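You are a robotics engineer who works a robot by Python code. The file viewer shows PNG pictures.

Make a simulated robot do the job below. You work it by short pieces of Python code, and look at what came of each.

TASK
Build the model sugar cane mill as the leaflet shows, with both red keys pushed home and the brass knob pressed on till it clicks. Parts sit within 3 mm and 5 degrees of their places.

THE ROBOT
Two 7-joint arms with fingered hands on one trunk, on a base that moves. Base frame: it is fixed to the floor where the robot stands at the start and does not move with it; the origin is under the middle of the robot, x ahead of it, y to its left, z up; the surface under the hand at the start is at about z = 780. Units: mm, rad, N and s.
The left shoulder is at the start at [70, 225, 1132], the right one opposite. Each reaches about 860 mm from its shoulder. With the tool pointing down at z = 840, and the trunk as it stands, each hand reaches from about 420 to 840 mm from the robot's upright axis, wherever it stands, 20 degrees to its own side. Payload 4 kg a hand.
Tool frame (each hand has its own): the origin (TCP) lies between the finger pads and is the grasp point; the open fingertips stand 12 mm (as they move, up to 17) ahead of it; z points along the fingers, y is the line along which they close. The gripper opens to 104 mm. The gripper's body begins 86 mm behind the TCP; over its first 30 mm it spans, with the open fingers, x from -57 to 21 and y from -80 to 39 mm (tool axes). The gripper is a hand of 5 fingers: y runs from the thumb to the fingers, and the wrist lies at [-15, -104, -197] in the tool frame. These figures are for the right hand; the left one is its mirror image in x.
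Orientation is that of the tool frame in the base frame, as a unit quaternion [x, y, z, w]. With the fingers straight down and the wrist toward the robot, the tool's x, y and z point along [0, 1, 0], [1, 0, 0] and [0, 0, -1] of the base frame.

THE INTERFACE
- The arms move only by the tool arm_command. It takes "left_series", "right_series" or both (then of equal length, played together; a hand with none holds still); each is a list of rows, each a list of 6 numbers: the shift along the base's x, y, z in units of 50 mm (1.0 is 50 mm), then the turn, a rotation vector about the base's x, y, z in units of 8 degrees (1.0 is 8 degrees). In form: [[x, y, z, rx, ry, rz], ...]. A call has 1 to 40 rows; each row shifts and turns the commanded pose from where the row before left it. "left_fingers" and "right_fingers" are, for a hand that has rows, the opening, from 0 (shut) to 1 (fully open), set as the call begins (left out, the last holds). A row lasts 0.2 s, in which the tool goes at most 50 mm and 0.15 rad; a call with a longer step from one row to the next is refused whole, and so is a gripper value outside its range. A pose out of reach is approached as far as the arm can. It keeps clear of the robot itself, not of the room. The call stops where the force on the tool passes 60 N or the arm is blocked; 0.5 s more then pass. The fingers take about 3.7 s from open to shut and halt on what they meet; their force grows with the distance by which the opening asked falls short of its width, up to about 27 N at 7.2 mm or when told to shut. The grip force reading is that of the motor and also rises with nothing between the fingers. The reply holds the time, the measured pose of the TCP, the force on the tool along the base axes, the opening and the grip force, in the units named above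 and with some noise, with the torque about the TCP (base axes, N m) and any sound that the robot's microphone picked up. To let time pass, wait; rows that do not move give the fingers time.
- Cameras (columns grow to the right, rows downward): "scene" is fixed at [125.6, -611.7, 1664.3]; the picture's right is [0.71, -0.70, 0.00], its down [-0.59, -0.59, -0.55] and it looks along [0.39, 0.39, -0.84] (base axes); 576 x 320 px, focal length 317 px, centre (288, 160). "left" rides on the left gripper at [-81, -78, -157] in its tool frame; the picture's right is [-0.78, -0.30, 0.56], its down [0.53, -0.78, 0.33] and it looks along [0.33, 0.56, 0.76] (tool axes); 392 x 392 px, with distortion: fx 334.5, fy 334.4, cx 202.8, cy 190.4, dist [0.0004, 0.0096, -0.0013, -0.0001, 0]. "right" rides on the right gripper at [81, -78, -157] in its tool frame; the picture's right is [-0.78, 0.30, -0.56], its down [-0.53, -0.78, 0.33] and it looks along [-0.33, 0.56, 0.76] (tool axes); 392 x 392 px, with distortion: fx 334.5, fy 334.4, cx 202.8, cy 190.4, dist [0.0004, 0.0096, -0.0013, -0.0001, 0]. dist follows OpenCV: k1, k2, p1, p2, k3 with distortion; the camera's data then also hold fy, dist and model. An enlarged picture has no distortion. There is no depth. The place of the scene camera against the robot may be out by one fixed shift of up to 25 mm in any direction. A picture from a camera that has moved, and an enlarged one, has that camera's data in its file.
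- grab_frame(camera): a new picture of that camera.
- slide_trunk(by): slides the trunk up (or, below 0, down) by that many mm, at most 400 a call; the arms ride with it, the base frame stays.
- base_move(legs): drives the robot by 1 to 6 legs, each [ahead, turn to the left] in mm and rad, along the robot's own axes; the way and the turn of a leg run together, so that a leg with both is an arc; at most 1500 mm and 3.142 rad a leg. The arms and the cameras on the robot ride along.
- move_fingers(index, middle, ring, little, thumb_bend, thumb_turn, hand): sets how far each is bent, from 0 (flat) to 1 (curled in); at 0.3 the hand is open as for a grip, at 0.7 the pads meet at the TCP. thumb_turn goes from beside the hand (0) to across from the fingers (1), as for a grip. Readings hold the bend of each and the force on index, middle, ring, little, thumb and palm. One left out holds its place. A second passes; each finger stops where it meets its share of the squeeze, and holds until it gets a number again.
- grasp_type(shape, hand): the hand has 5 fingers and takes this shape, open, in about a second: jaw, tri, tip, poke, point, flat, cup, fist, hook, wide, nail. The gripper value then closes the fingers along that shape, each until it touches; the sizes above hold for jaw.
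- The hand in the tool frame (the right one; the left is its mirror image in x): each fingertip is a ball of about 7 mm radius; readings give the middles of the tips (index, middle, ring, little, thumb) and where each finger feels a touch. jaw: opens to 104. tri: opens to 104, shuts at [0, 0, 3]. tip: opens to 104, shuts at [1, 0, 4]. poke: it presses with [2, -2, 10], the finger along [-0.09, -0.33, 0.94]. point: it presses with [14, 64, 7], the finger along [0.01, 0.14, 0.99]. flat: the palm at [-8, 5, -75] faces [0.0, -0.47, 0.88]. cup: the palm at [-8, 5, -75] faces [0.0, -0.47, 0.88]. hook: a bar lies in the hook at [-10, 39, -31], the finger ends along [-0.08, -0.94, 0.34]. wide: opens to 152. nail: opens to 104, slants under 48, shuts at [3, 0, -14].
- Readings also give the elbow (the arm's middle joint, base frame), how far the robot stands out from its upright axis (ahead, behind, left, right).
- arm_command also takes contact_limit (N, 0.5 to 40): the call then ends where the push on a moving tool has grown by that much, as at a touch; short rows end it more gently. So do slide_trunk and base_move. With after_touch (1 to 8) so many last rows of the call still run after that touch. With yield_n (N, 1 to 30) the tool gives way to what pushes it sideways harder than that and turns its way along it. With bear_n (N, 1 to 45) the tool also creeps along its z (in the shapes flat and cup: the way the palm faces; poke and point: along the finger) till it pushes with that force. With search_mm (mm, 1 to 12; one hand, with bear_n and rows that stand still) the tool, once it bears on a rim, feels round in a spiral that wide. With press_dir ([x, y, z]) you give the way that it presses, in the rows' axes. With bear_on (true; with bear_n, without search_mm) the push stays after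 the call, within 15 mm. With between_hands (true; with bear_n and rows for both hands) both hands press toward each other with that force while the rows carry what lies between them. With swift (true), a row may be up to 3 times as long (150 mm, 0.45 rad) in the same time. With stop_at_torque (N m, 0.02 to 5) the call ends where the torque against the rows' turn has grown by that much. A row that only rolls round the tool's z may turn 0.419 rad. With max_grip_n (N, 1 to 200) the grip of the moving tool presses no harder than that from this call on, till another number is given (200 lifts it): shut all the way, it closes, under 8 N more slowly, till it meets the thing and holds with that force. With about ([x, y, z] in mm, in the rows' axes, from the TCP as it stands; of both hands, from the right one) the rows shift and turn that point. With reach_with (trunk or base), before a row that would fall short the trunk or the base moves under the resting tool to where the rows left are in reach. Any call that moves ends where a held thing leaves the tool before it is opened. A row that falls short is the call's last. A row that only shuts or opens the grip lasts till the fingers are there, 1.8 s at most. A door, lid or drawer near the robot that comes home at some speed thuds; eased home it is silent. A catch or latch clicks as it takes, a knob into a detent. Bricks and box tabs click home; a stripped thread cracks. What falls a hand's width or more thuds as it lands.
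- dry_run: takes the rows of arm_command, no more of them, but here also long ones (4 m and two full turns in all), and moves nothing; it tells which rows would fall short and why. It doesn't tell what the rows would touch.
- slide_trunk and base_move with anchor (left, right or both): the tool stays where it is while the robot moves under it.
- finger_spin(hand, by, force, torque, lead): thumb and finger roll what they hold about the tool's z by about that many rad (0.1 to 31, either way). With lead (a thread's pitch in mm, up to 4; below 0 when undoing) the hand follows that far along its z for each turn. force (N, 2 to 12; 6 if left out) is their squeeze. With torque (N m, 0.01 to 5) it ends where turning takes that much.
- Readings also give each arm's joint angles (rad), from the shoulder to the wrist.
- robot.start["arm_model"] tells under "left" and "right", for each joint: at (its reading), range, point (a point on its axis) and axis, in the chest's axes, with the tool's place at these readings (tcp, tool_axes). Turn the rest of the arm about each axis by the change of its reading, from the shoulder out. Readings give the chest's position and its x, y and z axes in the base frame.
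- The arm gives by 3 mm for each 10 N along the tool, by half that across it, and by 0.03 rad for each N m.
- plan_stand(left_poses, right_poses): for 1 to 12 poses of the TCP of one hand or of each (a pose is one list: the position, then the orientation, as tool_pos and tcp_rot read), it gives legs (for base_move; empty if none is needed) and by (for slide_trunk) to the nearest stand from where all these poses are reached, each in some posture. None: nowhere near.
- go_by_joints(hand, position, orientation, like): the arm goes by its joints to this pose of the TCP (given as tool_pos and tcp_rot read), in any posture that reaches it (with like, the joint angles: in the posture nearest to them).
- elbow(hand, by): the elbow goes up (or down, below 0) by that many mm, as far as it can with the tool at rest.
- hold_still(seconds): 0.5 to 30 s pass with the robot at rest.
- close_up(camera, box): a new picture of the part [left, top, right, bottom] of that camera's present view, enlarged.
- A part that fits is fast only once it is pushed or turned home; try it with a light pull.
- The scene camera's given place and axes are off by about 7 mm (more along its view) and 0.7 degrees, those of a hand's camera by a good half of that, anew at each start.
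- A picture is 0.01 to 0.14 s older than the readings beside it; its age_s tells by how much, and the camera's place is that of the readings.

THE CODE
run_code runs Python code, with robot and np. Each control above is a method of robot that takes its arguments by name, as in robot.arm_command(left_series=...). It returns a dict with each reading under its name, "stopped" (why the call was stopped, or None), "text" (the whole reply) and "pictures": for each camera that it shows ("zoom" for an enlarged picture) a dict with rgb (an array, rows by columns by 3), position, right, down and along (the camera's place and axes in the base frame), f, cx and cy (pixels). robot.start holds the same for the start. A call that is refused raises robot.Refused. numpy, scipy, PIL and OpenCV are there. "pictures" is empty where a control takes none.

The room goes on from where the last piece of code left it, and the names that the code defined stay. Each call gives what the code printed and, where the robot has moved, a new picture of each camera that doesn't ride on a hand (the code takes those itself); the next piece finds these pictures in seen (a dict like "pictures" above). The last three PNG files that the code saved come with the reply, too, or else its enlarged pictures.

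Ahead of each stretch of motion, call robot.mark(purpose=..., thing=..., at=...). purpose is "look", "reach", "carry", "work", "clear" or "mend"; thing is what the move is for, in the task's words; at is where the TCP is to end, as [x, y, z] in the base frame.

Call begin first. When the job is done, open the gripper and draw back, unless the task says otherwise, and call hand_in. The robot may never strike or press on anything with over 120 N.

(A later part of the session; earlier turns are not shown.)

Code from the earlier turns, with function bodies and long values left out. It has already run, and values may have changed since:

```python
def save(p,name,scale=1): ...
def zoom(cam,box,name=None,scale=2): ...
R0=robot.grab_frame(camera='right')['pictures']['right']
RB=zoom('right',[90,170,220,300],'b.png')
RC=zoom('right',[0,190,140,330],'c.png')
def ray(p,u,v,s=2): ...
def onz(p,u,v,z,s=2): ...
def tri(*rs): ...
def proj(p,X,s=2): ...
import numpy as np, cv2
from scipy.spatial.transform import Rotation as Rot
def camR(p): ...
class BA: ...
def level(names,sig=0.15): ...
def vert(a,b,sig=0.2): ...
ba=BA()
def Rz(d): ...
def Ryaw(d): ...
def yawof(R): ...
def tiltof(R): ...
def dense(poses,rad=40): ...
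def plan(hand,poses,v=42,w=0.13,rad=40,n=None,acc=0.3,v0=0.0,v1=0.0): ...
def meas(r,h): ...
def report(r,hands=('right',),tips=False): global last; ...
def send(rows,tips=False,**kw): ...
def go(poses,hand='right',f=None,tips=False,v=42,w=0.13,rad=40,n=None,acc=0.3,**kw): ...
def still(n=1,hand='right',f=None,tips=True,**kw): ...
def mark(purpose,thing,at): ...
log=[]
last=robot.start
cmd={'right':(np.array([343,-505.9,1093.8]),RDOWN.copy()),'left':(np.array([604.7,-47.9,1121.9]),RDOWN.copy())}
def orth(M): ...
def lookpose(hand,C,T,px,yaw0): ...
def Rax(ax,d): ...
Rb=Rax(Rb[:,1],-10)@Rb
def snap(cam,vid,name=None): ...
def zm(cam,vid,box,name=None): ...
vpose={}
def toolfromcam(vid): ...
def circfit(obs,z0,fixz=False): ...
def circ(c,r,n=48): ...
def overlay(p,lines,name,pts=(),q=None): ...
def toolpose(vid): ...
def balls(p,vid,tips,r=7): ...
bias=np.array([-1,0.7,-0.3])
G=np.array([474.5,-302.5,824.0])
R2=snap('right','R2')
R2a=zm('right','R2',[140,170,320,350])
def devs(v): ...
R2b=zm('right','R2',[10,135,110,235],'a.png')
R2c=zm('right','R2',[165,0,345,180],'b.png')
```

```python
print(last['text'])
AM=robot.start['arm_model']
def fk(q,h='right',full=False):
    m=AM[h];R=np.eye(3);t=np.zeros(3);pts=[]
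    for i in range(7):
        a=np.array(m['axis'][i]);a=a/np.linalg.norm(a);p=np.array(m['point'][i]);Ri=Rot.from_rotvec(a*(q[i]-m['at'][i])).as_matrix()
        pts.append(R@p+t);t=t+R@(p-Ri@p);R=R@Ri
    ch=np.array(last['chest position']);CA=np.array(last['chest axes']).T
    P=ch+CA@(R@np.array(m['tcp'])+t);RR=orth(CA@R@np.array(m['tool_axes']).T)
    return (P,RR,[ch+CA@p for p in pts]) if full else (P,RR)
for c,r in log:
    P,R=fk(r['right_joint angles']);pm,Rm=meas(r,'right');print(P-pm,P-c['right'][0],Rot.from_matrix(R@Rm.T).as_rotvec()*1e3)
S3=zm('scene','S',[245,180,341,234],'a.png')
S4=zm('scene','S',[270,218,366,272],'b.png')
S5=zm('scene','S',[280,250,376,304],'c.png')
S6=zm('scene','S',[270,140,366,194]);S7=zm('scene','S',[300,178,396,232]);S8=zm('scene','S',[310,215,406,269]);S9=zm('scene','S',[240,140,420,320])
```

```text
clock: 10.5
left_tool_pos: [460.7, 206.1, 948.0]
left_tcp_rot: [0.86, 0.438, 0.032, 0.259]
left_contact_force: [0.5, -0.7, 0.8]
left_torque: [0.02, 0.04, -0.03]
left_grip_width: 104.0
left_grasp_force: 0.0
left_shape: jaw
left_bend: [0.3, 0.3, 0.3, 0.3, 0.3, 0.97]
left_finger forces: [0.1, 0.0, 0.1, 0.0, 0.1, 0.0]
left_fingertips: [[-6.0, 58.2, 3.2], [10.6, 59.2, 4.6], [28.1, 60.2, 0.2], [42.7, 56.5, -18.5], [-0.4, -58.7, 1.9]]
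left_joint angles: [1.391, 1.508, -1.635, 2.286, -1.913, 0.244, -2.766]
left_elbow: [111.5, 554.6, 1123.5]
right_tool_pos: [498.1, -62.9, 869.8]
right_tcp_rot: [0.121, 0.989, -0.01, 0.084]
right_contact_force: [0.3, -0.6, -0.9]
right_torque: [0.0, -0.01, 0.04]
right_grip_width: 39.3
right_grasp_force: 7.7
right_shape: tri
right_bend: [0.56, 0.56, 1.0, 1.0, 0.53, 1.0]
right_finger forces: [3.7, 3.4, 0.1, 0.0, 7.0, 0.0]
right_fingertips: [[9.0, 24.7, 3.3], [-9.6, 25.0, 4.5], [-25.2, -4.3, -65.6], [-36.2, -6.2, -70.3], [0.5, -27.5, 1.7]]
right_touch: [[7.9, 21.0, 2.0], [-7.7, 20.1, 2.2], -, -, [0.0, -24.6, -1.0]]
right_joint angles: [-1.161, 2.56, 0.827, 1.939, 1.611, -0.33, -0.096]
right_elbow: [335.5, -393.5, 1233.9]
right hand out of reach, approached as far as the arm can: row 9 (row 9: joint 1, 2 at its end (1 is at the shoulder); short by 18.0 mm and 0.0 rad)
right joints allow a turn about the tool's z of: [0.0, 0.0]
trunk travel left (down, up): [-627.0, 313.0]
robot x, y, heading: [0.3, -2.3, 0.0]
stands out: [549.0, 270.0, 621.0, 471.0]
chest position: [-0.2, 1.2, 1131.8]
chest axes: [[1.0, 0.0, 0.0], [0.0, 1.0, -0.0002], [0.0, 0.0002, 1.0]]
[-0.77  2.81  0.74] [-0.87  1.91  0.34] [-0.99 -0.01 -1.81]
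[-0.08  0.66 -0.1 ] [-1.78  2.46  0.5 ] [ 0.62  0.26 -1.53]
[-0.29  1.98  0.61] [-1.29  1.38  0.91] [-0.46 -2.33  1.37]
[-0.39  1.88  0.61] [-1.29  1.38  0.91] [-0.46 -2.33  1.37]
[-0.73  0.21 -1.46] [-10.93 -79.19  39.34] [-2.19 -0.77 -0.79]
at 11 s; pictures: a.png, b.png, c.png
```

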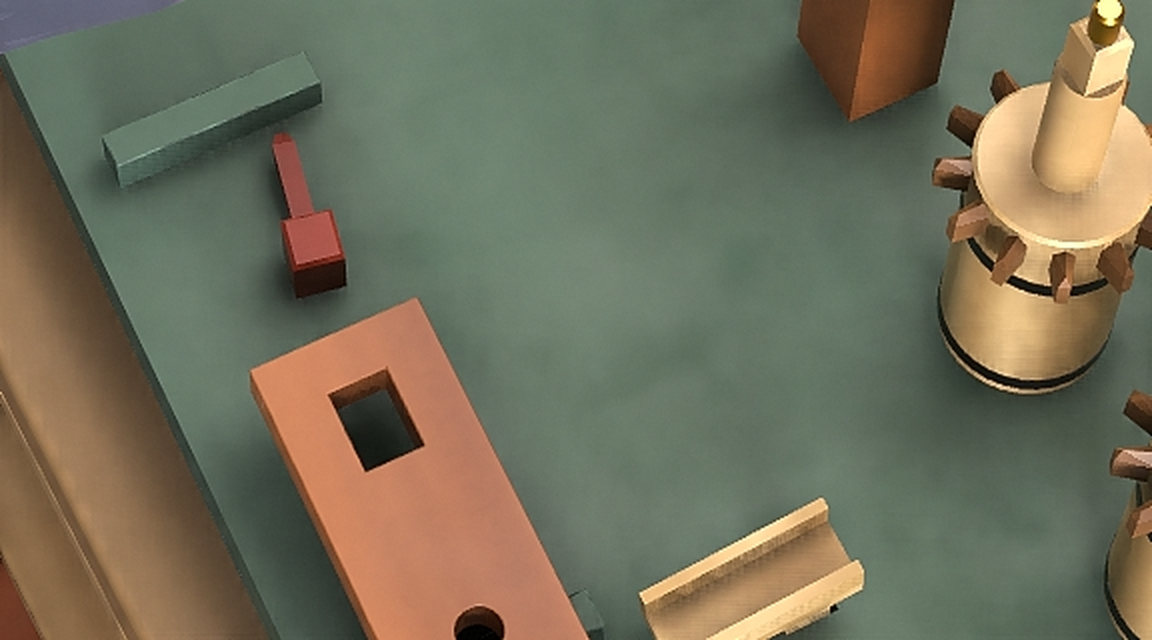

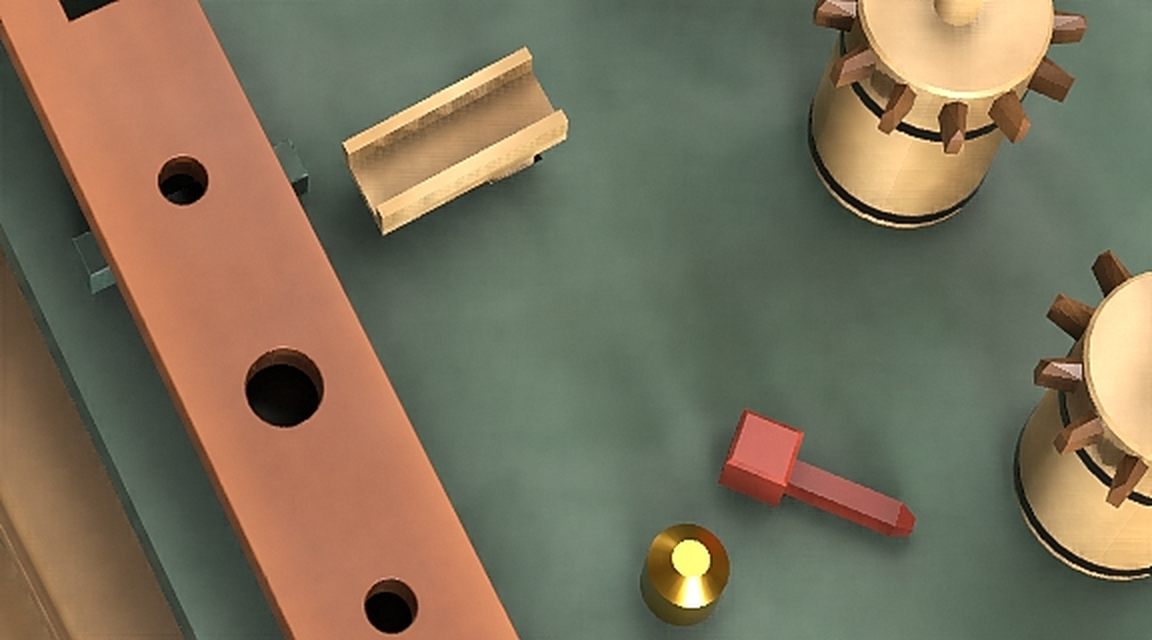

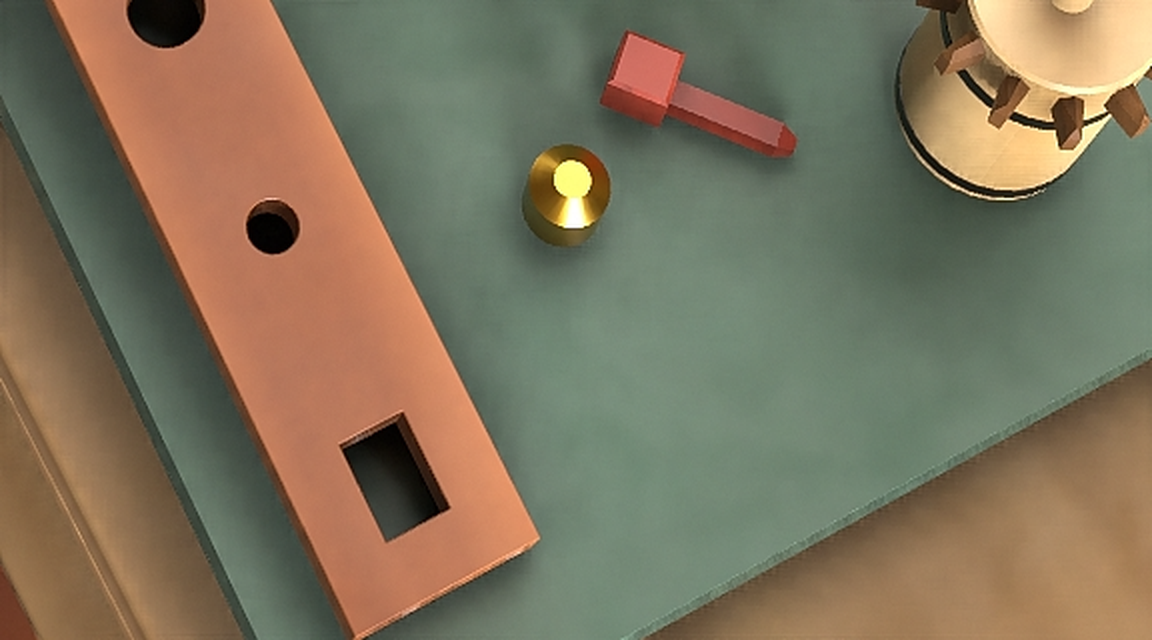

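```python
def mkfast(h):
    m=AM[h];A=np.array(m['axis']);A/=np.linalg.norm(A,axis=1)[:,None];Pp=np.array(m['point']);q0=np.array(m['at']);tcp=np.array(m['tcp']);TA=orth(np.array(m['tool_axes']).T)
    K=[np.array([[0,-a[2],a[1]],[a[2],0,-a[0]],[-a[1],a[0],0]]) for a in A];K2=[k@k for k in K]
    def f(q):
        R=np.eye(3);t=np.array([0,0,1132.]);ax=[];ps=[]
        for i in range(7):
            d=q[i]-q0[i];Ri=np.eye(3)+np.sin(d)*K[i]+(1-np.cos(d))*K2[i]
            ax.append(R@A[i]);ps.append(R@Pp[i]+t);t=t+R@(Pp[i]-Ri@Pp[i]);R=R@Ri
        P=R@tcp+t;ax=np.array(ax);ps=np.array(ps)
        return P,R@TA,np.vstack([np.cross(ax,P-ps).T/300,ax.T]),ps
    return f
FK={h:mkfast(h) for h in AM};RG=np.array(AM['right']['range'])
def ik(P,R,q,h='right',it=120,center=0.05):
    q=np.array(q,float);mid=RG.mean(1);half=(RG[:,1]-RG[:,0])/2
    for k in range(it):
        p,r_,J,ps=FK[h](q);e=np.r_[(np.array(P)-p)/300,Rot.from_matrix(R@r_.T).as_rotvec()]
        Jp=J.T@np.linalg.inv(J@J.T+1e-4*np.eye(6));dq=Jp@e
        if k<it-8:dq+=(np.eye(7)-Jp@J)@(-center*6*((q-mid)/half)**5)
        q=np.clip(q+dq*min(1,0.4/(np.abs(dq).max()+1e-9)),RG[:,0],RG[:,1])
    return q,np.linalg.norm(e),ps[3]
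rng=np.random.default_rng(0)
def sols(P,R,h='right',n=24):
    out=[]
    for i in range(n):
        q,e,el=ik(P,R,rng.uniform(RG[:,0],RG[:,1]),h)
        if e<2e-3 and not any(np.abs(q-o[0]).max()<0.7 for o in out):out.append((q,el))
    for q,el in out:print('    ',q,'margin %.2f'%np.minimum(q-RG[:,0],RG[:,1]-q).min(),el.round())
    return out
for n,P,R in [('recess',[507,16,815],Rb),('recess60',[507,16,815],Rz(-30)@Rb),('chute pick',[400,-436,825],Ryaw(72)),('chute put',[540,12,825],Ryaw(82)),('r1 pick',[505,-428,900],Ryaw(0)),('r3 pick',[452,-589,880],Ryaw(-10)),('r put',[612,54,910],Ryaw(-8)),('beam pick',[330,-450,815],Ryaw(-18)),('beam put',[605,3,960],Ryaw(-8)),('key put',[600,112,935],Ryaw(82)),('key2 pick',[390,-285,808],Ryaw(148))]:
    print(n);sols(P,R)
```

```text
recess
     [ 1.93  0.21 -2.45  1.77 -2.08  0.14 -2.49] margin 0.12 [ 379. -282. 1233.]
     [ 0.97  0.46 -1.19  1.77  1.02 -1.08 -0.21] margin 0.74 [ 325. -356.  968.]
recess60
     [ 1.52  0.41 -1.89  1.87 -2.38  0.93 -2.19] margin 0.48 [ 380. -338. 1110.]
     [ 1.09  0.44 -1.4   1.87  0.65 -1.2   0.6 ] margin 0.64 [ 345. -346.  994.]
chute pick
     [ 0.77  1.57 -1.11  1.68 -0.93  1.05  1.71] margin 0.83 [  89. -555. 1125.]
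     [1.84 0.15 2.18 1.68 1.46 1.55 0.18] margin 0.39 [ 385. -289. 1206.]
     [-0.18  1.25  0.15  1.68  1.87 -1.35 -1.27] margin 0.66 [  71. -539. 1030.]
     [-0.01  1.56 -0.33  1.68 -0.93  1.05  1.71] margin 0.83 [  89. -555. 1124.]
chute put
     [ 1.07  0.39 -1.16  1.48  1.4  -1.14 -0.53] margin 0.79 [ 347. -334.  989.]
     [ 1.33  0.45 -1.55  1.47 -1.48  0.88  2.63] margin 0.38 [ 367. -349. 1059.]
r1 pick
     [ 1.84 -0.27  1.97  1.93 -1.04 -1.27 -1.82] margin 0.13 [ 383. -155. 1211.]
     [ 1.16  1.5  -1.25  1.93 -1.95  0.92 -2.6 ] margin 0.40 [ 111. -553. 1121.]
     [ 0.34  1.39 -0.32  1.93  1.14 -1.06  0.48] margin 0.58 [ 109. -548. 1077.]
     [-0.43  1.87  0.12  1.93  1.29 -0.61  0.69] margin 0.58 [ 130. -539. 1215.]
     [ 1.98 -0.2   2.12  1.93  2.03  1.13  1.24] margin 0.20 [ 373. -176. 1254.]
     [ 1.04  1.5  -1.12  1.93  1.19 -0.93  0.54] margin 0.58 [ 111. -553. 1118.]
     [-0.42  2.13 -0.09  1.93 -1.81  0.35 -2.3 ] margin 0.44 [ 158. -506. 1281.]
     [-0.54  2.53 -0.32  1.93  2.06  0.09  0.4 ] margin 0.03 [ 223. -419. 1351.]
r3 pick
     [-0.39  2.23 -0.58  1.68  0.47  0.15  1.8 ] margin 0.33 [ 159. -492. 1306.]
     [ 1.61  0.12  1.77  1.68 -0.94 -1.44 -1.74] margin 0.53 [ 395. -285. 1141.]
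     [ 0.85  1.73 -1.13  1.68  1.52 -0.65  0.21] margin 0.83 [  49. -553. 1161.]
     [1.86 0.2  1.98 1.68 2.01 1.2  1.26] margin 0.59 [ 378. -309. 1215.]
     [ 0.47  1.78 -0.83  1.68 -1.55  0.56 -2.93] margin 0.07 [  58. -551. 1186.]
     [-0.49  2.33 -0.61  1.68 -2.1  -0.24 -1.82] margin 0.23 [ 187. -472. 1318.]
     [-0.26  1.12  0.55  1.68  1.12 -1.21  0.04] margin 0.80 [  52. -526.  998.]
r put
     [ 1.54  0.1  -1.61  1.38  0.91 -1.45  1.48] margin 0.50 [ 400. -238. 1122.]
     [ 1.72  0.07 -1.86  1.38 -2.03  1.28 -1.56] margin 0.47 [ 397. -229. 1176.]
     [ 0.78 -0.39 -0.43  1.38  2.77  1.72 -2.57] margin 0.01 [296. -91. 931.]
beam pick
     [ 0.55  1.94 -1.29  2.34  0.36 -0.62  1.59] margin 0.17 [  22. -540. 1220.]
     [ 1.12  1.92 -1.73  2.34 -2.62  0.71 -1.85] margin 0.17 [ -18. -541. 1171.]
     [ 1.55 -0.14  2.04  2.34 -0.62 -1.53 -2.06] margin 0.17 [ 399. -195. 1115.]
     [-0.51  0.52  0.7   2.34  0.67 -1.42  0.23] margin 0.17 [ -54. -401.  882.]
     [1.8  0.01 2.21 2.34 2.45 1.34 0.83] margin 0.17 [ 394. -245. 1195.]
     [-0.56  2.39 -0.7   2.34  2.67  0.68 -0.23] margin 0.17 [ 206. -459. 1321.]
     [ 2.88  0.97  2.36  2.34 -0.17 -0.58  2.42] margin 0.09 [ 129. -504. 1298.]
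     [-0.06  0.09  0.88  2.34 -2.72  1.76  2.83] margin 0.14 [  61. -270.  805.]
beam put
     [ 1.68  0.26 -1.63  1.54  1.03 -1.45  1.47] margin 0.55 [ 392. -289. 1166.]
     [ 1.83  0.23 -1.83  1.54 -1.97  1.31 -1.6 ] margin 0.63 [ 386. -282. 1210.]
     [ 0.82 -0.35 -0.34  1.54  2.79  1.86 -2.71] margin 0.05 [ 308. -105.  937.]
key put
     [ 1.65  0.07 -1.73  1.02 -1.05  0.93  2.5 ] margin 0.47 [ 399. -229. 1156.]
     [ 1.39  0.05 -1.22  1.02  1.56 -1.2  -0.56] margin 0.45 [ 396. -222. 1080.]
key2 pick
     [ 1.32  1.06 -1.63  1.72 -1.13  1.55  1.16] margin 0.45 [ 243. -503. 1087.]
     [-1.1   2.41  0.42  1.72 -0.56  1.12  0.77] margin 0.05 [ 302. -440. 1229.]
     [ 1.19  1.06 -1.46  1.72  1.96 -1.62 -1.95] margin 0.39 [ 237. -502. 1068.]
at 11 s; pictures: none, as the robot has not moved
```

```python
cmd['right']=(np.array([499.3,-62.9,870.3]),Rb)
qn=np.array(last['right_joint angles'])
def jl(qa,qb,n=9):
    for t in np.linspace(0,1,n):
        q=qa+(qb-qa)*t;P,R,J,ps=FK['right'](q);print('  ',P.round(),'yaw %.0f'%yawof(R),'z',R[:,2],ps[3].round())
qB,e,el=ik([507,16,900],Rb,[0.97,0.46,-1.19,1.77,1.02,-1.08,-0.21]);print(qB);jl(qn,qB)
# does min-norm tracking predict the controller?
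def track(q,poses,start,center=0.0,h='right',show=False):
    X,R0_=dense([start]+poses);q=np.array(q,float);mid=RG.mean(1);half=(RG[:,1]-RG[:,0])/2
    for x in X:
        R=Rot.from_rotvec(x[3:]).as_matrix()@R0_
        for k in range(3):
            p,r_,J,ps=FK[h](q);e=np.r_[(x[:3]-p)/300,Rot.from_matrix(R@r_.T).as_rotvec()]
            Jp=J.T@np.linalg.inv(J@J.T+1e-4*np.eye(6));q=np.clip(q+Jp@e+(np.eye(7)-Jp@J)@(-center*(q-mid)/half**2),RG[:,0],RG[:,1])
    return q,np.linalg.norm(e).round(4),ps[3].round()
for c in (0,0.01,0.03,0.1):
    print(c,track(log[0][1]['right_joint angles'],[log[1][0]['right']],log[0][0]['right'],c),log[1][1]['right_joint angles'])
    print(c,track(log[1][1]['right_joint angles'],[log[2][0]['right']],log[1][0]['right'],c),log[2][1]['right_joint angles'])
def dry(poses,hand='right',**k):
    rows=plan(hand,poses,**k)
    if len(rows)>40:rows=plan(hand,poses,n=40)
    t=robot.dry_run(**{hand+'_series':rows})['text'].split('\n')[0];print(len(rows),t);return 'every row is in reach' in t
dry([([508.3,16.5,866],Rb),([508.3,16.5,829],Rb)])
```

```text
[ 1.25  0.5  -1.29  1.84  1.21 -1.1  -0.09]
   [498. -64. 869.] yaw 76 z [ 0.16 -0.04 -0.99] [ 335. -394. 1233.]
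   [ 554. -245.  917.] yaw 57 z [ 0.24 -0.25 -0.94] [ 254. -463. 1268.]
   [ 542. -386.  942.] yaw 40 z [ 0.2  -0.32 -0.93] [ 169. -516. 1254.]
   [ 506. -453.  919.] yaw 28 z [ 0.13 -0.25 -0.96] [ 107. -547. 1197.]
   [ 491. -437.  869.] yaw 24 z [ 0.08 -0.1  -0.99] [  90. -554. 1115.]
   [ 505. -349.  832.] yaw 29 z [ 0.05  0.06 -1.  ] [ 122. -538. 1039.]
   [ 526. -220.  832.] yaw 41 z [ 0.02  0.15 -0.99] [ 193. -498.  993.]
   [528. -88. 863.] yaw 58 z [ 0.04  0.11 -0.99] [ 280. -440.  994.]
   [507.  16. 900.] yaw 76 z [ 0.17 -0.04 -0.98] [ 355. -367. 1043.]
0 (array([-0.52,  1.94,  0.43,  1.93,  2.32, -0.84, -1.11]), np.float64(0.0), array([ 148., -529., 1234.])) [-0.541, 1.922, 0.471, 1.937, 2.293, -0.859, -1.091]
0 (array([-1.04,  1.98,  0.53,  1.85,  2.34, -0.51, -1.36]), np.float64(0.0), array([ 201., -523., 1189.])) [-1.044, 1.976, 0.543, 1.855, 2.327, -0.517, -1.349]
0.01 (array([ 0.66,  1.12, -0.3 ,  1.93,  1.7 , -1.49, -0.79]), np.float64(0.0), array([ 177., -519., 1027.])) [-0.541, 1.922, 0.471, 1.937, 2.293, -0.859, -1.091]
0.01 (array([-1.06,  1.97,  0.56,  1.85,  2.31, -0.52, -1.34]), np.float64(0.0), array([ 199., -524., 1185.])) [-1.044, 1.976, 0.543, 1.855, 2.327, -0.517, -1.349]
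0.03 (array([ 0.66,  1.11, -0.28,  1.93,  1.7 , -1.51, -0.78]), np.float64(0.0), array([ 178., -518., 1023.])) [-0.541, 1.922, 0.471, 1.937, 2.293, -0.859, -1.091]
0.03 (array([-1.07,  1.96,  0.58,  1.85,  2.29, -0.53, -1.32]), np.float64(0.0), array([ 197., -526., 1182.])) [-1.044, 1.976, 0.543, 1.855, 2.327, -0.517, -1.349]
0.1 (array([ 0.71,  1.17, -0.37,  1.93,  1.74, -1.44, -0.79]), np.float64(0.0), array([ 172., -526., 1041.])) [-0.541, 1.922, 0.471, 1.937, 2.293, -0.859, -1.091]
0.1 (array([-1.09,  1.96,  0.6 ,  1.85,  2.27, -0.53, -1.31]), np.float64(0.0), array([ 196., -526., 1180.])) [-1.044, 1.976, 0.543, 1.855, 2.327, -0.517, -1.349]
6 right hand would fall short: row 1, 2, 3, 4, 5, 6 (row 1: joint 1, 2 at its end (1 is at the shoulder); short by 6.0 mm and 0.0 rad; another posture of the arm reaches the last pose; with reach_with the robot looks for a place from which the rows are in reach)
at 11 s; pictures: scene
```

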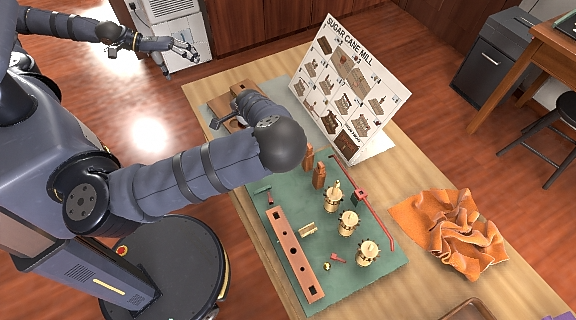

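```python
ba.add(S3,k2_a=(286,220),k2_b=(330,211),k2_c=(339,255),k2_d=(294,264),k2_e=(296,298),k2_f=(347,286),k2tip=(281,134),bm_lb=(417,298),bm_lf=(251,370),bmL_a=(328,394),bmL_b=(388,367),bmL_c=(425,445),bmL_d=(366,472),mat_fl=(4,53),p2b_fr=(850,122),p2b_fl=(797,36),rail_a=(305,50),rail_b=(320,82))
ba.add(R2b,k2_a=(321,299),k2_b=(451,441),k2_c=(301,570),k2_d=(160,421),k2_e=(45,486),k2_f=(203,646),k2tip=(647,157))
ba.add(R2,bm_lb=(83,528),rail_a=(261,298),rail_b=(243,322))
ba.add(S4,ch_bl=(527,46),ch_br=(568,119),ch_fl=(342,143),ch_fr=(383,217),bm_h1=(183.5,180.5),bm_h2=(284.5,387.5),bm_h3=(391,605.5),knob=(691,558),k1tip=(913,525),k1_a=(799,433),k1_b=(783,480),k1_c=(731,460),k1_d=(748,413))
ba.add(RC,ch_fl=(126,256),ch_fr=(195,327),bm_h2=(129,544))
ba.add(RB,k1_a=(169,555),k1_b=(164,612),k1_c=(108,609),k1_d=(116,551))
ba.add(S5,bm_rb=(539,540),bm_rf=(356,637),bmR_a=(339,445),bmR_b=(404,411),bmR_c=(451,508),bmR_d=(386,543))
ba.add(R0,bm_rb=(229,702),bm_rf=(178,766),bmR_a=(157,705),bmR_b=(175,683),bmR_c=(197,704),bmR_d=(178,727))
ba.cons.append(level(['bm_lb','bm_h2','bm_h3','bm_rb','bm_rf','bmR_a','bmR_b','bmR_c','bmR_d','bm_h1','bm_lf','bmL_a','bmL_b','bmL_c','bmL_d'],.2))
ba.cons.append(level(['k2_a','k2_b','k2_c','k2_d','k1_a','k1_b','k1_c','k1_d'],.4))
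ba.cons.append(level(['ch_bl','ch_br'],.2));ba.cons.append(level(['ch_fl','ch_fr'],.2))
ba.solve(verbose=['k','bm','ch','mat','r1','r2','r3','rail','hub','p'])
save(S6,'a.png',2);save(S7,'b.png',2);save(S8,'c.png',2)
```

```text
rms 0.99
  outlier S mat_fl [ -1.72 -15.88]
scene [ 10.19  10.7   11.11   1.88   3.43 -10.11] +- [2.47 2.4  3.6  2.21 2.55 2.55]
left [ 2.01 -0.08 -3.7   3.97  3.52  0.69] +- [1.91 1.56 2.03 2.56 2.76 1.99]
right [-0.67 -2.73 -2.08 -6.09  0.15 -0.45] +- [1.48 1.17 1.76 2.37 1.86 2.13]
L0 [ 0.   -0.12 -0.06 -0.18 -0.05 -0.36]
L1 [-0.33 -0.01  0.01 -0.11  0.05 -0.03]
R0 [ 0.31  0.31  0.58  0.32  0.77 -0.91]
R1 [-0.44  0.02 -0.47 -0.03  0.32  2.16]
R2 [ 0.44 -0.15  0.09  0.17 -0.9  -1.13]
S [ 0. -0. -0. -0. -0.  0.]
pl_bl [690.35 141.32 792.02] +- [1.62 1.74 1.75] 3
pl_fl [492.24 169.45 791.97] +- [1.53 1.79 1.75] 2
pl_fr [ 451.21 -127.56  792.03] +- [1.09 1.19 1.75] 3
r3tip [ 450.86 -589.08  905.67] +- [1.55 1.58 2.34] 2
mat_br [ 536.35 -679.3   799.72] +- [1.91 1.99 2.17] 2
knob [ 365.37 -537.47  818.95] +- [1.39 1.41 2.7 ] 2
bm_h3 [ 311.88 -498.89  816.42] +- [1.29 1.31 2.54] 2
k1tip [ 411.19 -565.61  803.03] +- [1.53 1.52 2.75] 2
mat_bl [ 666.22 -284.14  799.69] +- [1.8  1.34 2.16] 2
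p1top [ 550.45 -286.27  917.76] +- [1.98 1.33 2.79] 2
p2top [ 528.8  -352.38  917.78] +- [1.89 1.16 2.78] 2
p1s_fr [ 534.39 -295.7   884.01] +- [1.45 1.12 2.2 ] 3
p1b_fr [ 534.65 -296.24  799.16] +- [1.37 1.12 2.2 ] 3
p1s_br [ 558.73 -303.85  883.31] +- [1.5  1.12 2.16] 3
p1b_br [ 558.67 -303.99  799.05] +- [1.44 1.14 2.19] 3
p2s_fr [ 513.28 -361.62  882.88] +- [1.37 1.08 2.14] 3
p2s_br [ 537.25 -369.98  883.08] +- [1.53 1.11 2.23] 3
p2s_fl [ 521.32 -335.84  882.64] +- [1.45 1.11 2.33] 2
r1tip [ 504.05 -428.41  950.41] +- [1.71 1.12 2.56] 2
hub_a [ 591.55 -463.97  853.12] +- [1.76 1.32 2.3 ] 2
hub_b [ 582.8  -490.05  853.11] +- [1.76 1.36 2.3 ] 2
p2b_fr [ 512.99 -362.24  798.62] +- [1.31 1.1  2.1 ] 4
p2b_fl [ 521.25 -335.94  799.29] +- [1.35 1.1  2.2 ] 3
mat_fl [ 374.6  -190.76  799.74] +- [1.12 1.43 2.16] 3
p1s_fl [ 542.45 -269.69  883.29] +- [2.07 1.35 2.84] 2
p1b_fl [ 543.54 -269.72  798.67] +- [2.41 1.48 3.92] 2
r2tip [ 478.77 -504.18  905.72] +- [1.49 1.29 2.34] 2
hub_c [ 555.45 -481.2   853.01] +- [1.67 1.32 2.3 ] 2
hub_d [ 564.57 -455.44  853.05] +- [1.66 1.27 2.3 ] 2
ch_bl [ 422.91 -433.8   828.09] +- [1.34 1.15 2.64] 2
ch_br [ 416.5  -452.58  828.1 ] +- [1.34 1.19 2.64] 2
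k2_a [ 385.04 -289.42  814.81] +- [1.09 1.17 2.45] 2
k2_b [ 394.54 -294.62  814.8 ] +- [1.13 1.14 2.45] 2
k2_c [ 388.94 -305.02  814.77] +- [1.11 1.1  2.45] 2
k2_d [ 379.38 -299.7   814.76] +- [1.08 1.12 2.45] 2
k2_e [ 378.48 -299.53  796.19] +- [1.29 1.57 4.29] 2
k2_f [ 390.09 -305.54  795.42] +- [1.58 1.65 5.03] 2
k2tip [ 404.   -266.34  804.63] +- [1.83 2.56 4.85] 2
bm_lb [ 393.28 -328.58  816.43] +- [1.18 1.1  2.55] 2
rail_a [ 423.35 -253.59  807.24] +- [1.79 2.14 4.01] 2
rail_b [ 420.5  -262.45  805.61] +- [2.03 2.41 4.76] 2
ch_fl [ 377.48 -418.43  820.44] +- [1.26 1.13 2.83] 2
ch_fr [ 371.21 -437.52  820.46] +- [1.27 1.16 2.83] 2
bm_h2 [ 328.62 -449.5   816.44] +- [1.23 1.2  2.55] 2
k1_a [ 404.38 -535.64  814.82] +- [1.4  1.4  2.44] 2
k1_b [ 393.25 -540.14  814.87] +- [1.41 1.42 2.44] 2
k1_c [ 388.28 -528.85  814.77] +- [1.38 1.39 2.44] 2
k1_d [ 399.64 -524.64  814.77] +- [1.38 1.37 2.44] 2
bm_rb [ 305.92 -581.34  816.37] +- [1.45 1.57 2.55] 2
bm_rf [ 265.39 -567.64  816.37] +- [1.45 1.54 2.55] 2
bmR_a [ 289.75 -539.67  816.4 ] +- [1.38 1.44 2.55] 2
bmR_b [ 304.34 -544.45  816.39] +- [1.39 1.45 2.55] 2
bmR_c [ 297.53 -564.27  816.36] +- [1.43 1.52 2.55] 2
bmR_d [ 282.88 -559.48  816.35] +- [1.43 1.51 2.55] 2
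at 11 s; pictures: a.png, b.png, c.png
```

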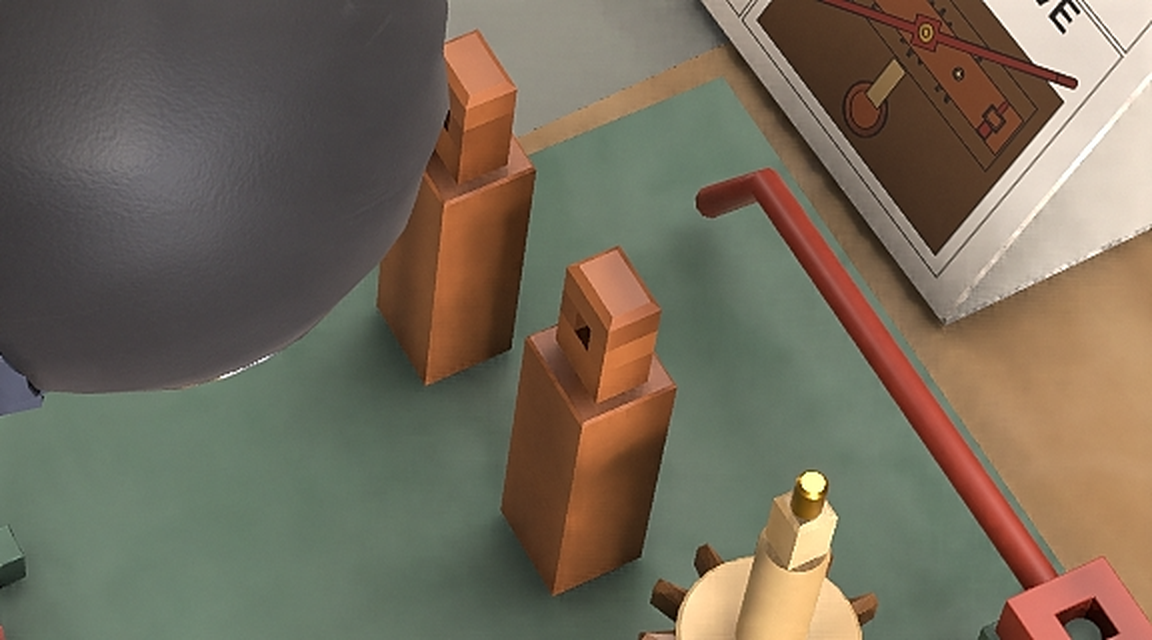

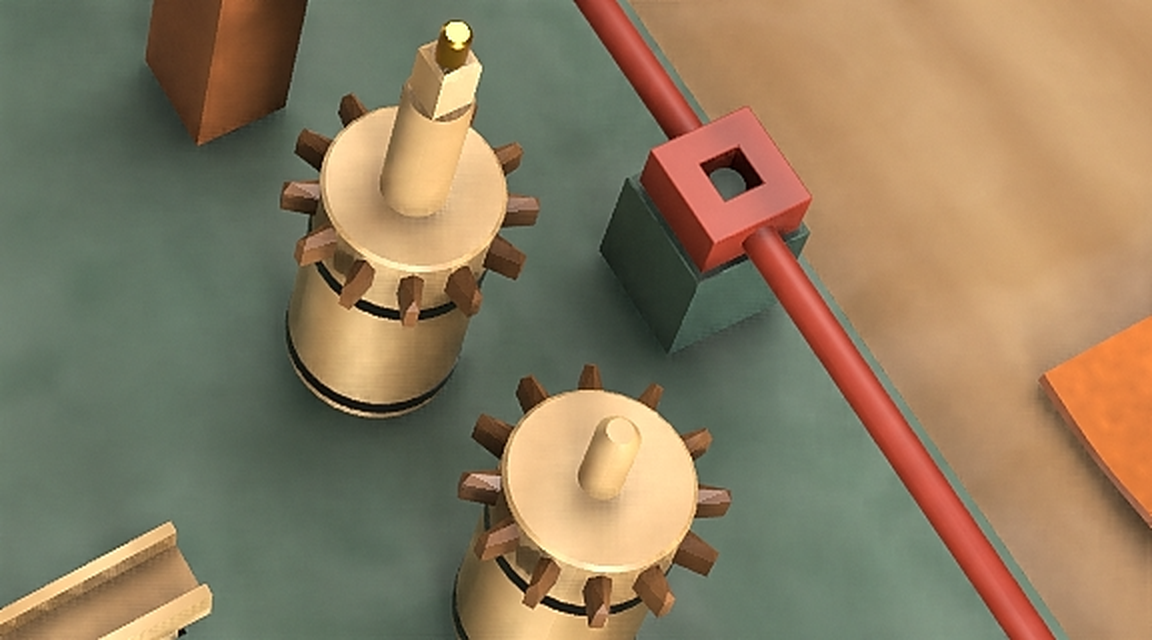

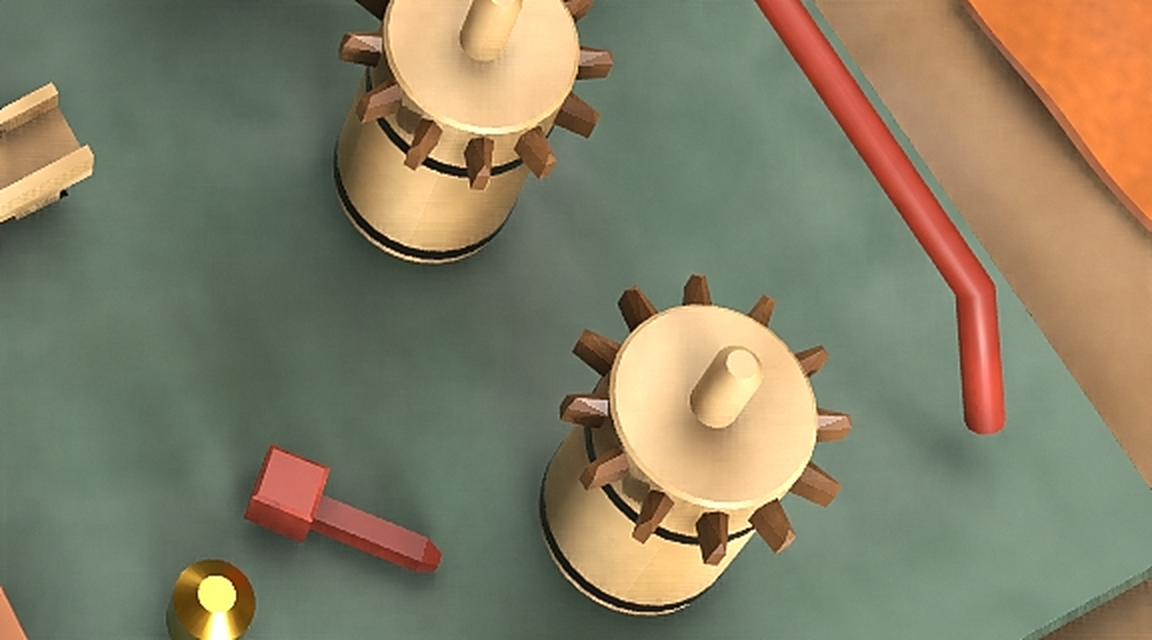

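```python
ba.obs=[o for o in ba.obs if not(o[0]=='S' and o[1]=='mat_fl')]
ba.solve(verbose=['k1_a','knob','bm_h2','ch','mat','r1','r2','r3','h2'])
def track(q,poses,start,dz=0,h='right',step=6):
    X,R0_=dense([start]+poses);q=np.array(q,float);mm=9;me=0
    for x in list(X[::step])+[X[-1]]:
        R=Rot.from_rotvec(x[3:]).as_matrix()@R0_
        for k in range(2):
            p,r_,J,ps=FK[h](q);e=np.r_[(x[:3]-[0,0,dz]-p)/300,Rot.from_matrix(R@r_.T).as_rotvec()]
            Jp=J.T@np.linalg.inv(J@J.T+1e-4*np.eye(6));q=np.clip(q+Jp@e,RG[:,0],RG[:,1])
        mm=min(mm,np.minimum(q-RG[:,0],RG[:,1]-q).min());me=max(me,np.linalg.norm(e))
    return q,round(mm,2),round(me,3),(ps[3]+[0,0,dz]).round()
seq=[('chute',[402,-437,824],72,900),('put',[540,12,830],82,900),('r1',[504,-428,905],-18,1000),('put',[605,3,935],-8,1000),('r2',[479,-504,873],-18,1020),('put',[613,54,900],7,1060),('r3',[451,-589,873],-18,1020),('put',[598,-49,900],7,1060),('p1',[550,-286,876],-18,1000),('put',[620,109,904],-8,1080),('p2',[529,-352,876],-18,1020),('put',[591,-104,904],-8,980),('beam',[329,-450,815],-18,990),('put',[605,3,920],-8,1010),('k1',[396,-532,810],23,1010),('put',[606,111,935],82,1010),('k2',[387,-297,810],151,1010),('put',[576,-102,935],82,980),('sweep',[574,-473,850],-18,980),('put',[605,3,965],22,1010),('knob',[365,-537,812],0,1020),('put',[605,3,985],20,1020)]
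for dz in (0,120):
    q,e,el=ik([507,16,810-dz],Rb,[0.97,0.46,-1.19,1.77,1.02,-1.08,-0.21]);cur=(np.array([507,16,810.]),Rb);print('dz',dz,q)
    for n,P,y,zt in seq:
        R=Ryaw(y);q,mm,me,el=track(q,[([cur[0][0],cur[0][1],zt],cur[1]),([P[0],P[1],zt],R),(P,R)],cur,dz);cur=(np.array(P,float),R);print('  ',n,q,mm,me,el)
```

```text
rms 0.57
scene [  8.96  11.11  10.06   2.25   4.83 -11.23] +- [2.46 2.39 3.57 2.2  2.55 2.54]
left [ 1.96 -0.08 -3.77  4.07  3.41  0.85] +- [1.91 1.56 2.02 2.56 2.76 1.99]
right [-0.5  -2.55 -1.89 -5.4  -0.44  0.15] +- [1.48 1.17 1.76 2.35 1.86 2.12]
L0 [ 0.01 -0.14 -0.04 -0.2  -0.05 -0.38]
L1 [-0.32  0.01 -0.01 -0.09  0.03 -0.01]
R0 [ 0.28  0.29  0.51  0.01  0.96 -0.65]
R1 [-0.34  0.23 -0.46 -0.12  0.52  1.7 ]
R2 [ 0.35 -0.34  0.15  0.58 -0.74 -1.04]
S [ 0. -0. -0. -0. -0.  0.]
h2 [605.73   2.57 826.02] +- [1.28 1.35 1.75] 5
r3tip [ 451.36 -589.43  904.75] +- [1.55 1.58 2.33] 2
mat_br [ 537.7  -680.25  797.52] +- [1.91 1.97 2.14] 2
knob [ 365.8  -537.8   817.45] +- [1.39 1.4  2.69] 2
mat_bl [ 668.16 -283.34  797.51] +- [1.79 1.34 2.13] 2
r1tip [ 504.32 -428.44  950.02] +- [1.71 1.12 2.56] 2
mat_fl [ 375.07 -187.35  797.52] +- [1.09 1.49 2.14] 2
r2tip [ 479.32 -504.35  904.8 ] +- [1.49 1.29 2.33] 2
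ch_bl [ 423.47 -433.81  826.65] +- [1.34 1.15 2.63] 2
ch_br [ 417.05 -452.65  826.66] +- [1.34 1.18 2.63] 2
ch_fl [ 377.93 -418.41  818.87] +- [1.26 1.13 2.82] 2
ch_fr [ 371.65 -437.56  818.89] +- [1.27 1.16 2.82] 2
bm_h2 [ 328.92 -449.59  814.9 ] +- [1.23 1.2  2.53] 2
k1_a [ 404.95 -535.96  813.27] +- [1.4  1.4  2.42] 2
dz 0 [ 1.    0.47 -1.23  1.77  1.03 -1.05 -0.2 ]
   chute [ 0.68  1.56 -1.02  1.67  2.21 -1.05 -1.43] 0.46 0.011 [  91. -555. 1123.]
   put [ 1.07  0.39 -1.16  1.48  1.4  -1.15 -0.52] 0.6 0.009 [ 348. -335.  991.]
   r1 [ 0.97  1.45 -1.02  2.    0.97 -1.15  0.96] 0.47 0.007 [ 123. -550. 1108.]
   put [ 1.32  0.22 -1.24  1.55  0.67 -1.67  1.28] 0.21 0.007 [ 388. -277. 1058.]
   r2 [ 0.87  1.61 -1.09  1.89  1.05 -0.86  0.83] 0.18 0.013 [  79. -555. 1136.]
   put [ 1.27  0.14 -1.26  1.43  0.66 -1.46  1.06] 0.19 0.013 [ 386. -252. 1039.]
   r3 [ 0.85  1.73 -1.14  1.72  1.32 -0.67  0.51] 0.27 0.024 [  50. -554. 1160.]
   put [ 1.15  0.41 -1.13  1.7   0.67 -1.5   0.96] 0.21 0.015 [ 356. -341. 1014.]
   p1 [ 0.92  0.98 -0.96  1.99  0.68 -1.49  1.15] 0.25 0.001 [ 234. -490. 1022.]
   put [ 1.31 -0.11 -1.29  1.16  0.58 -1.57  1.29] 0.03 0.005 [ 387. -171. 1055.]
   p2 [ 0.87  1.19 -0.93  2.01  0.78 -1.33  1.09] 0.12 0.008 [ 181. -526. 1054.]
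   put [ 1.15  0.51 -1.13  1.78  0.63 -1.64  1.17] 0.24 0.002 [ 345. -369. 1019.]
   beam [ 0.99  1.92 -1.63  2.35  0.49 -0.69  1.36] 0.07 0.021 [ -10. -541. 1184.]
   put [ 1.2   0.18 -1.12  1.55  0.54 -1.71  1.19] 0.0 0.087 [ 378. -267. 1021.]
   k1 [ 0.76  1.77 -1.31  1.71  2.24 -0.5  -0.91] 0.15 0.099 [  43. -552. 1169.]
   put [ 1.27 -0.03 -0.93  0.98  1.3  -1.36 -0.61] 0.36 0.066 [ 388. -198. 1046.]
   k2 [ 0.96  1.04 -1.14  1.72  1.85 -1.77 -1.97] 0.0 0.202 [ 224. -500. 1034.]
   put [ 1.31  0.62 -1.15  1.44  1.72 -1.29 -0.69] 0.0 0.003 [ 342. -401. 1067.]
   sweep [ 1.12  1.28 -1.27  1.62  0.98 -0.96  0.82] 0.67 0.005 [ 173. -536. 1089.]
   put [ 1.43  0.36 -1.29  1.58  0.98 -1.34  0.81] 0.55 0.006 [ 383. -324. 1094.]
   knob [ 1.2   1.89 -1.72  1.93  1.44 -0.42  0.1 ] 0.32 0.015 [ -11. -544. 1160.]
   put [ 1.42  0.33 -1.21  1.58  0.95 -1.43  0.81] 0.31 0.016 [ 385. -315. 1091.]
dz 120 [ 0.72  0.39 -1.15  1.55  0.88 -0.9  -0.42]
   chute [ 0.34  1.34 -0.83  1.47  2.13 -0.95 -1.59] 0.57 0.013 [ 112. -543. 1172.]
   put [ 0.86  0.31 -1.11  1.28  1.29 -1.03 -0.74] 0.7 0.011 [ 317. -309. 1050.]
   r1 [ 0.49  1.32 -0.81  1.89  0.69 -0.97  1.06] 0.46 0.008 [ 127. -541. 1173.]
   put [ 0.99  0.17 -1.14  1.48  0.35 -1.55  1.19] 0.3 0.009 [ 349. -264. 1079.]
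   r2 [ 0.34  1.44 -0.81  1.75  0.76 -0.68  0.99] 0.26 0.019 [ 102. -550. 1203.]
   put [ 0.96  0.09 -1.16  1.32  0.37 -1.32  0.97] 0.27 0.024 [ 345. -235. 1069.]
   r3 [ 0.27  1.57 -0.85  1.58  1.06 -0.42  0.73] 0.36 0.047 [  87. -555. 1240.]
   put [ 0.81  0.33 -0.99  1.59  0.37 -1.35  0.83] 0.29 0.058 [ 307. -317. 1041.]
   p1 [ 0.51  0.81 -0.73  1.84  0.37 -1.34  1.05] 0.36 0.001 [ 198. -454. 1051.]
   put [ 1.01 -0.16 -1.17  1.04  0.24 -1.42  1.21] 0.09 0.006 [ 347. -153. 1087.]
   p2 [ 0.43  1.01 -0.69  1.87  0.49 -1.18  1.04] 0.21 0.01 [ 162. -498. 1090.]
   put [ 0.79  0.42 -0.98  1.67  0.31 -1.48  1.06] 0.36 0.002 [ 297. -345. 1044.]
   beam [ 0.33  1.63 -1.33  2.1  -0.09 -0.66  1.92] 0.08 0.036 [  74. -555. 1254.]
   put [-1.15  2.57  0.94  1.71  0.94 -1.06  2.  ] 0.0 0.953 [ 335. -391. 1358.]
   k1 [-0.44  1.03  0.25  1.5   1.57 -0.82 -0.84] 0.0 0.951 [  17. -511. 1094.]
   put [-1.15  2.57  0.97  1.36  2.45 -0.44 -0.8 ] 0.0 1.128 [ 335. -391. 1358.]
   k2 [-1.15  2.52  0.35  1.57  2.66 -0.95 -2.58] 0.0 1.127 [ 325. -413. 1345.]
   put [-1.15  2.57  0.71  1.42  2.86 -0.57 -1.39] 0.0 0.448 [ 335. -394. 1354.]
   sweep [-1.15  2.56 -0.08  1.46  2.86  0.24 -0.  ] 0.0 0.407 [ 330. -406. 1346.]
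   put [-0.99  2.57  0.27  1.87  2.86  0.46 -0.37] 0.0 0.9 [ 314. -400. 1389.]
   knob [-0.24  1.67 -0.74  1.71  2.48  0.1  -0.83] 0.0 0.877 [  89. -554. 1268.]
   put [-0.93  2.57  0.25  1.9   2.86  0.45 -0.28] 0.0 0.907 [ 306. -400. 1403.]
at 11 s; pictures: none, as the robot has not moved
```

```python
for W,yw,E in [([455,-270,1010],-20,[500,0,950]),([430,-250,1010],-25,[490,-20,950]),([420,-280,1000],-30,[490,-20,940])]:
    RW=Rz(yw)@Rb
    qW,mm,me,el=track(qn,[([490,-90,950],Rb),(W,RW)],cmd['right'],step=2);print(W,qW,mm,me,el)
    qE,e,el=ik(E,Rb,[1.2,0.5,-1.2,1.84,1.1,-1.2,-0.1],center=0);print(qE);jl(qW,qE)
```

```text
[455, -270, 1010] [-0.65  1.82  0.81  2.14  1.82 -0.91 -0.3 ] 0.0 0.014 [ 139. -541. 1200.]
[ 1.25  0.52 -1.13  1.89  1.26 -1.26 -0.11]
   [ 455. -270. 1010.] yaw 56 z [ 0.14 -0.1  -0.98] [ 139. -541. 1200.]
   [ 456. -325.  998.] yaw 46 z [ 0.13 -0.07 -0.99] [ 101. -553. 1161.]
   [ 457. -347.  973.] yaw 40 z [ 0.11  0.01 -0.99] [  85. -554. 1110.]
   [ 465. -333.  945.] yaw 38 z [ 0.09  0.11 -0.99] [  94. -546. 1057.]
   [ 480. -287.  924.] yaw 40 z [ 0.06  0.19 -0.98] [ 128. -527. 1012.]
   [ 497. -218.  917.] yaw 46 z [ 0.04  0.23 -0.97] [ 179. -499.  984.]
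   [ 507. -138.  924.] yaw 55 z [ 0.03  0.21 -0.98] [ 241. -463.  980.]
   [507. -62. 937.] yaw 66 z [ 0.06  0.11 -0.99] [ 302. -420. 1001.]
   [500.   0. 950.] yaw 76 z [ 0.17 -0.04 -0.98] [ 353. -372. 1047.]
[430, -250, 1010] [-0.55  1.82  0.73  2.28  1.69 -0.91 -0.04] 0.0 0.014 [ 132. -541. 1206.]
[ 1.23  0.58 -1.12  1.95  1.28 -1.26 -0.11]
   [ 430. -250. 1010.] yaw 51 z [ 0.13 -0.11 -0.98] [ 132. -541. 1206.]
   [ 438. -297. 1002.] yaw 43 z [ 0.13 -0.07 -0.99] [ 100. -552. 1166.]
   [ 444. -316.  983.] yaw 38 z [ 0.12  0.   -0.99] [  88. -555. 1116.]
   [ 454. -306.  960.] yaw 37 z [ 0.1   0.09 -0.99] [  98. -547. 1066.]
   [ 469. -268.  942.] yaw 40 z [ 0.08  0.17 -0.98] [ 130. -531. 1024.]
   [ 484. -210.  934.] yaw 46 z [ 0.06  0.2  -0.98] [ 177. -507.  997.]
   [ 493. -142.  936.] yaw 55 z [ 0.05  0.18 -0.98] [ 235. -474.  991.]
   [494. -75. 943.] yaw 66 z [ 0.08  0.1  -0.99] [ 292. -435. 1008.]
   [490. -20. 950.] yaw 76 z [ 0.17 -0.04 -0.98] [ 342. -392. 1046.]
[420, -280, 1000] [-0.49  1.68  0.69  2.31  1.61 -1.01 -0.01] 0.0 0.014 [ 106. -551. 1168.]
[ 1.22  0.59 -1.13  1.96  1.27 -1.24 -0.11]
   [ 420. -280. 1000.] yaw 46 z [ 0.12 -0.12 -0.98] [ 106. -551. 1168.]
   [ 428. -308.  986.] yaw 40 z [ 0.11 -0.06 -0.99] [  87. -555. 1127.]
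   [ 437. -312.  967.] yaw 37 z [ 0.1   0.02 -0.99] [  86. -551. 1082.]
   [ 450. -292.  947.] yaw 37 z [ 0.09  0.11 -0.99] [ 104. -540. 1039.]
   [ 467. -250.  933.] yaw 41 z [ 0.07  0.17 -0.98] [ 139. -522. 1005.]
   [ 481. -193.  927.] yaw 48 z [ 0.05  0.2  -0.98] [ 187. -497.  986.]
   [ 490. -130.  930.] yaw 57 z [ 0.05  0.17 -0.98] [ 240. -467.  985.]
   [492. -69. 935.] yaw 67 z [ 0.08  0.09 -0.99] [ 294. -432. 1004.]
   [490. -20. 940.] yaw 76 z [ 0.17 -0.04 -0.98] [ 340. -393. 1041.]
at 11 s; pictures: none, as the robot has not moved
```

```python
def go(poses,hand='right',f=None,tips=False,v=42,w=0.13,rad=40,n=None,acc=0.3,check=True,**kw):
    rows=plan(hand,poses,v,w,rad,n,acc)
    if f is not None:kw[hand+'_fingers']=float(np.clip(f/104,0,1))
    assert len(rows)<=40,len(rows)
    if check:
        t=robot.dry_run(**{hand+'_series':rows})['text'].split('\n')[0]
        assert 'every row is in reach' in t,t
    return send({hand:rows},tips,**kw)
RW=Rz(-28)@Rb;E=np.array([482,-25,960.])
mark('mend','bowl',E)
r=go([([480,-100,940],Rz(-5)@Rb),([410,-250,1010],RW)],tips=True)
qW=np.array(r['right_joint angles']);qE,e,el=ik(E,Rb,[1.25,0.5,-1.2,1.84,1.2,-1.2,-0.1],center=0);print(qE);jl(qW,qE)
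r=robot.go_by_joints(hand='right',position=[float(x) for x in E],orientation=[float(x) for x in Rot.from_matrix(Rb).as_quat()],like=[float(x) for x in qE])
cmd['right']=(E,Rb);report(r,tips=True)
R5=snap('right','R5','a.png');devs('R5');R5a=zm('right','R5',[125,175,265,315],'b.png')
```

```text
t 13.0 stopped None ["right joints allow a turn about the tool's z of: [0.349, -3.491]"]
  right pos [ 410.2 -250.7 1006.4] dev [ 0.2 -0.7 -3.6] yaw 47.9 tilt [ 7.19 -6.44] F [0.5, -0.2, -0.3] T [-0.01, -0.02, 0.02] w 39.3 g 7.9 ff [3.9, 3.4, 0.1, 0.0, 6.9, 0.0]
    right_touch [[7.8, 21.8, 2.3], [-8.4, 19.6, 2.0], None, None, [0.3, -24.7, -1.6]]
    right joints allow a turn about the tool's z of [0.349, -3.491]
   tips [[9.0, 24.7, 3.3], [-9.6, 25.0, 4.5], [-25.2, -4.3, -65.6], [-36.2, -6.2, -70.3], [0.5, -27.5, 1.7]] bend [0.56, 0.56, 1.0, 1.0, 0.53, 1.0] q [-0.41, 1.777, 0.613, 2.361, 1.63, -0.934, 0.07] elbow [114.2, -546.7, 1200.3] chest [0.6, -0.6, 1131.7]
[ 1.27  0.61 -1.13  1.99  1.31 -1.25 -0.08]
   [ 410. -251. 1007.] yaw 48 z [ 0.13 -0.11 -0.99] [ 116. -545. 1198.]
   [ 421. -284. 1000.] yaw 41 z [ 0.13 -0.05 -0.99] [  93. -554. 1156.]
   [ 432. -293.  985.] yaw 38 z [ 0.12  0.03 -0.99] [  90. -554. 1108.]
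   [ 445. -279.  968.] yaw 38 z [ 0.11  0.11 -0.99] [ 106. -546. 1062.]
   [ 461. -243.  955.] yaw 41 z [ 0.09  0.18 -0.98] [ 140. -530. 1026.]
   [ 475. -191.  950.] yaw 48 z [ 0.07  0.2  -0.98] [ 187. -506. 1005.]
   [ 483. -131.  951.] yaw 57 z [ 0.06  0.18 -0.98] [ 241. -476. 1003.]
   [484. -73. 956.] yaw 67 z [ 0.09  0.09 -0.99] [ 295. -440. 1021.]
   [482. -25. 960.] yaw 76 z [ 0.17 -0.04 -0.98] [ 340. -399. 1058.]
Traceback (most recent call last):
  File "code25", line 14, in <module>
    r=robot.go_by_joints(hand='right',position=[float(x) for x in E],orientation=[float(x) for x in Rot.from_matrix(Rb).as_quat()],like=[float(x) for x in qE])
Refused: it found no way there; nothing moved
at 13 s; pictures: scene
```

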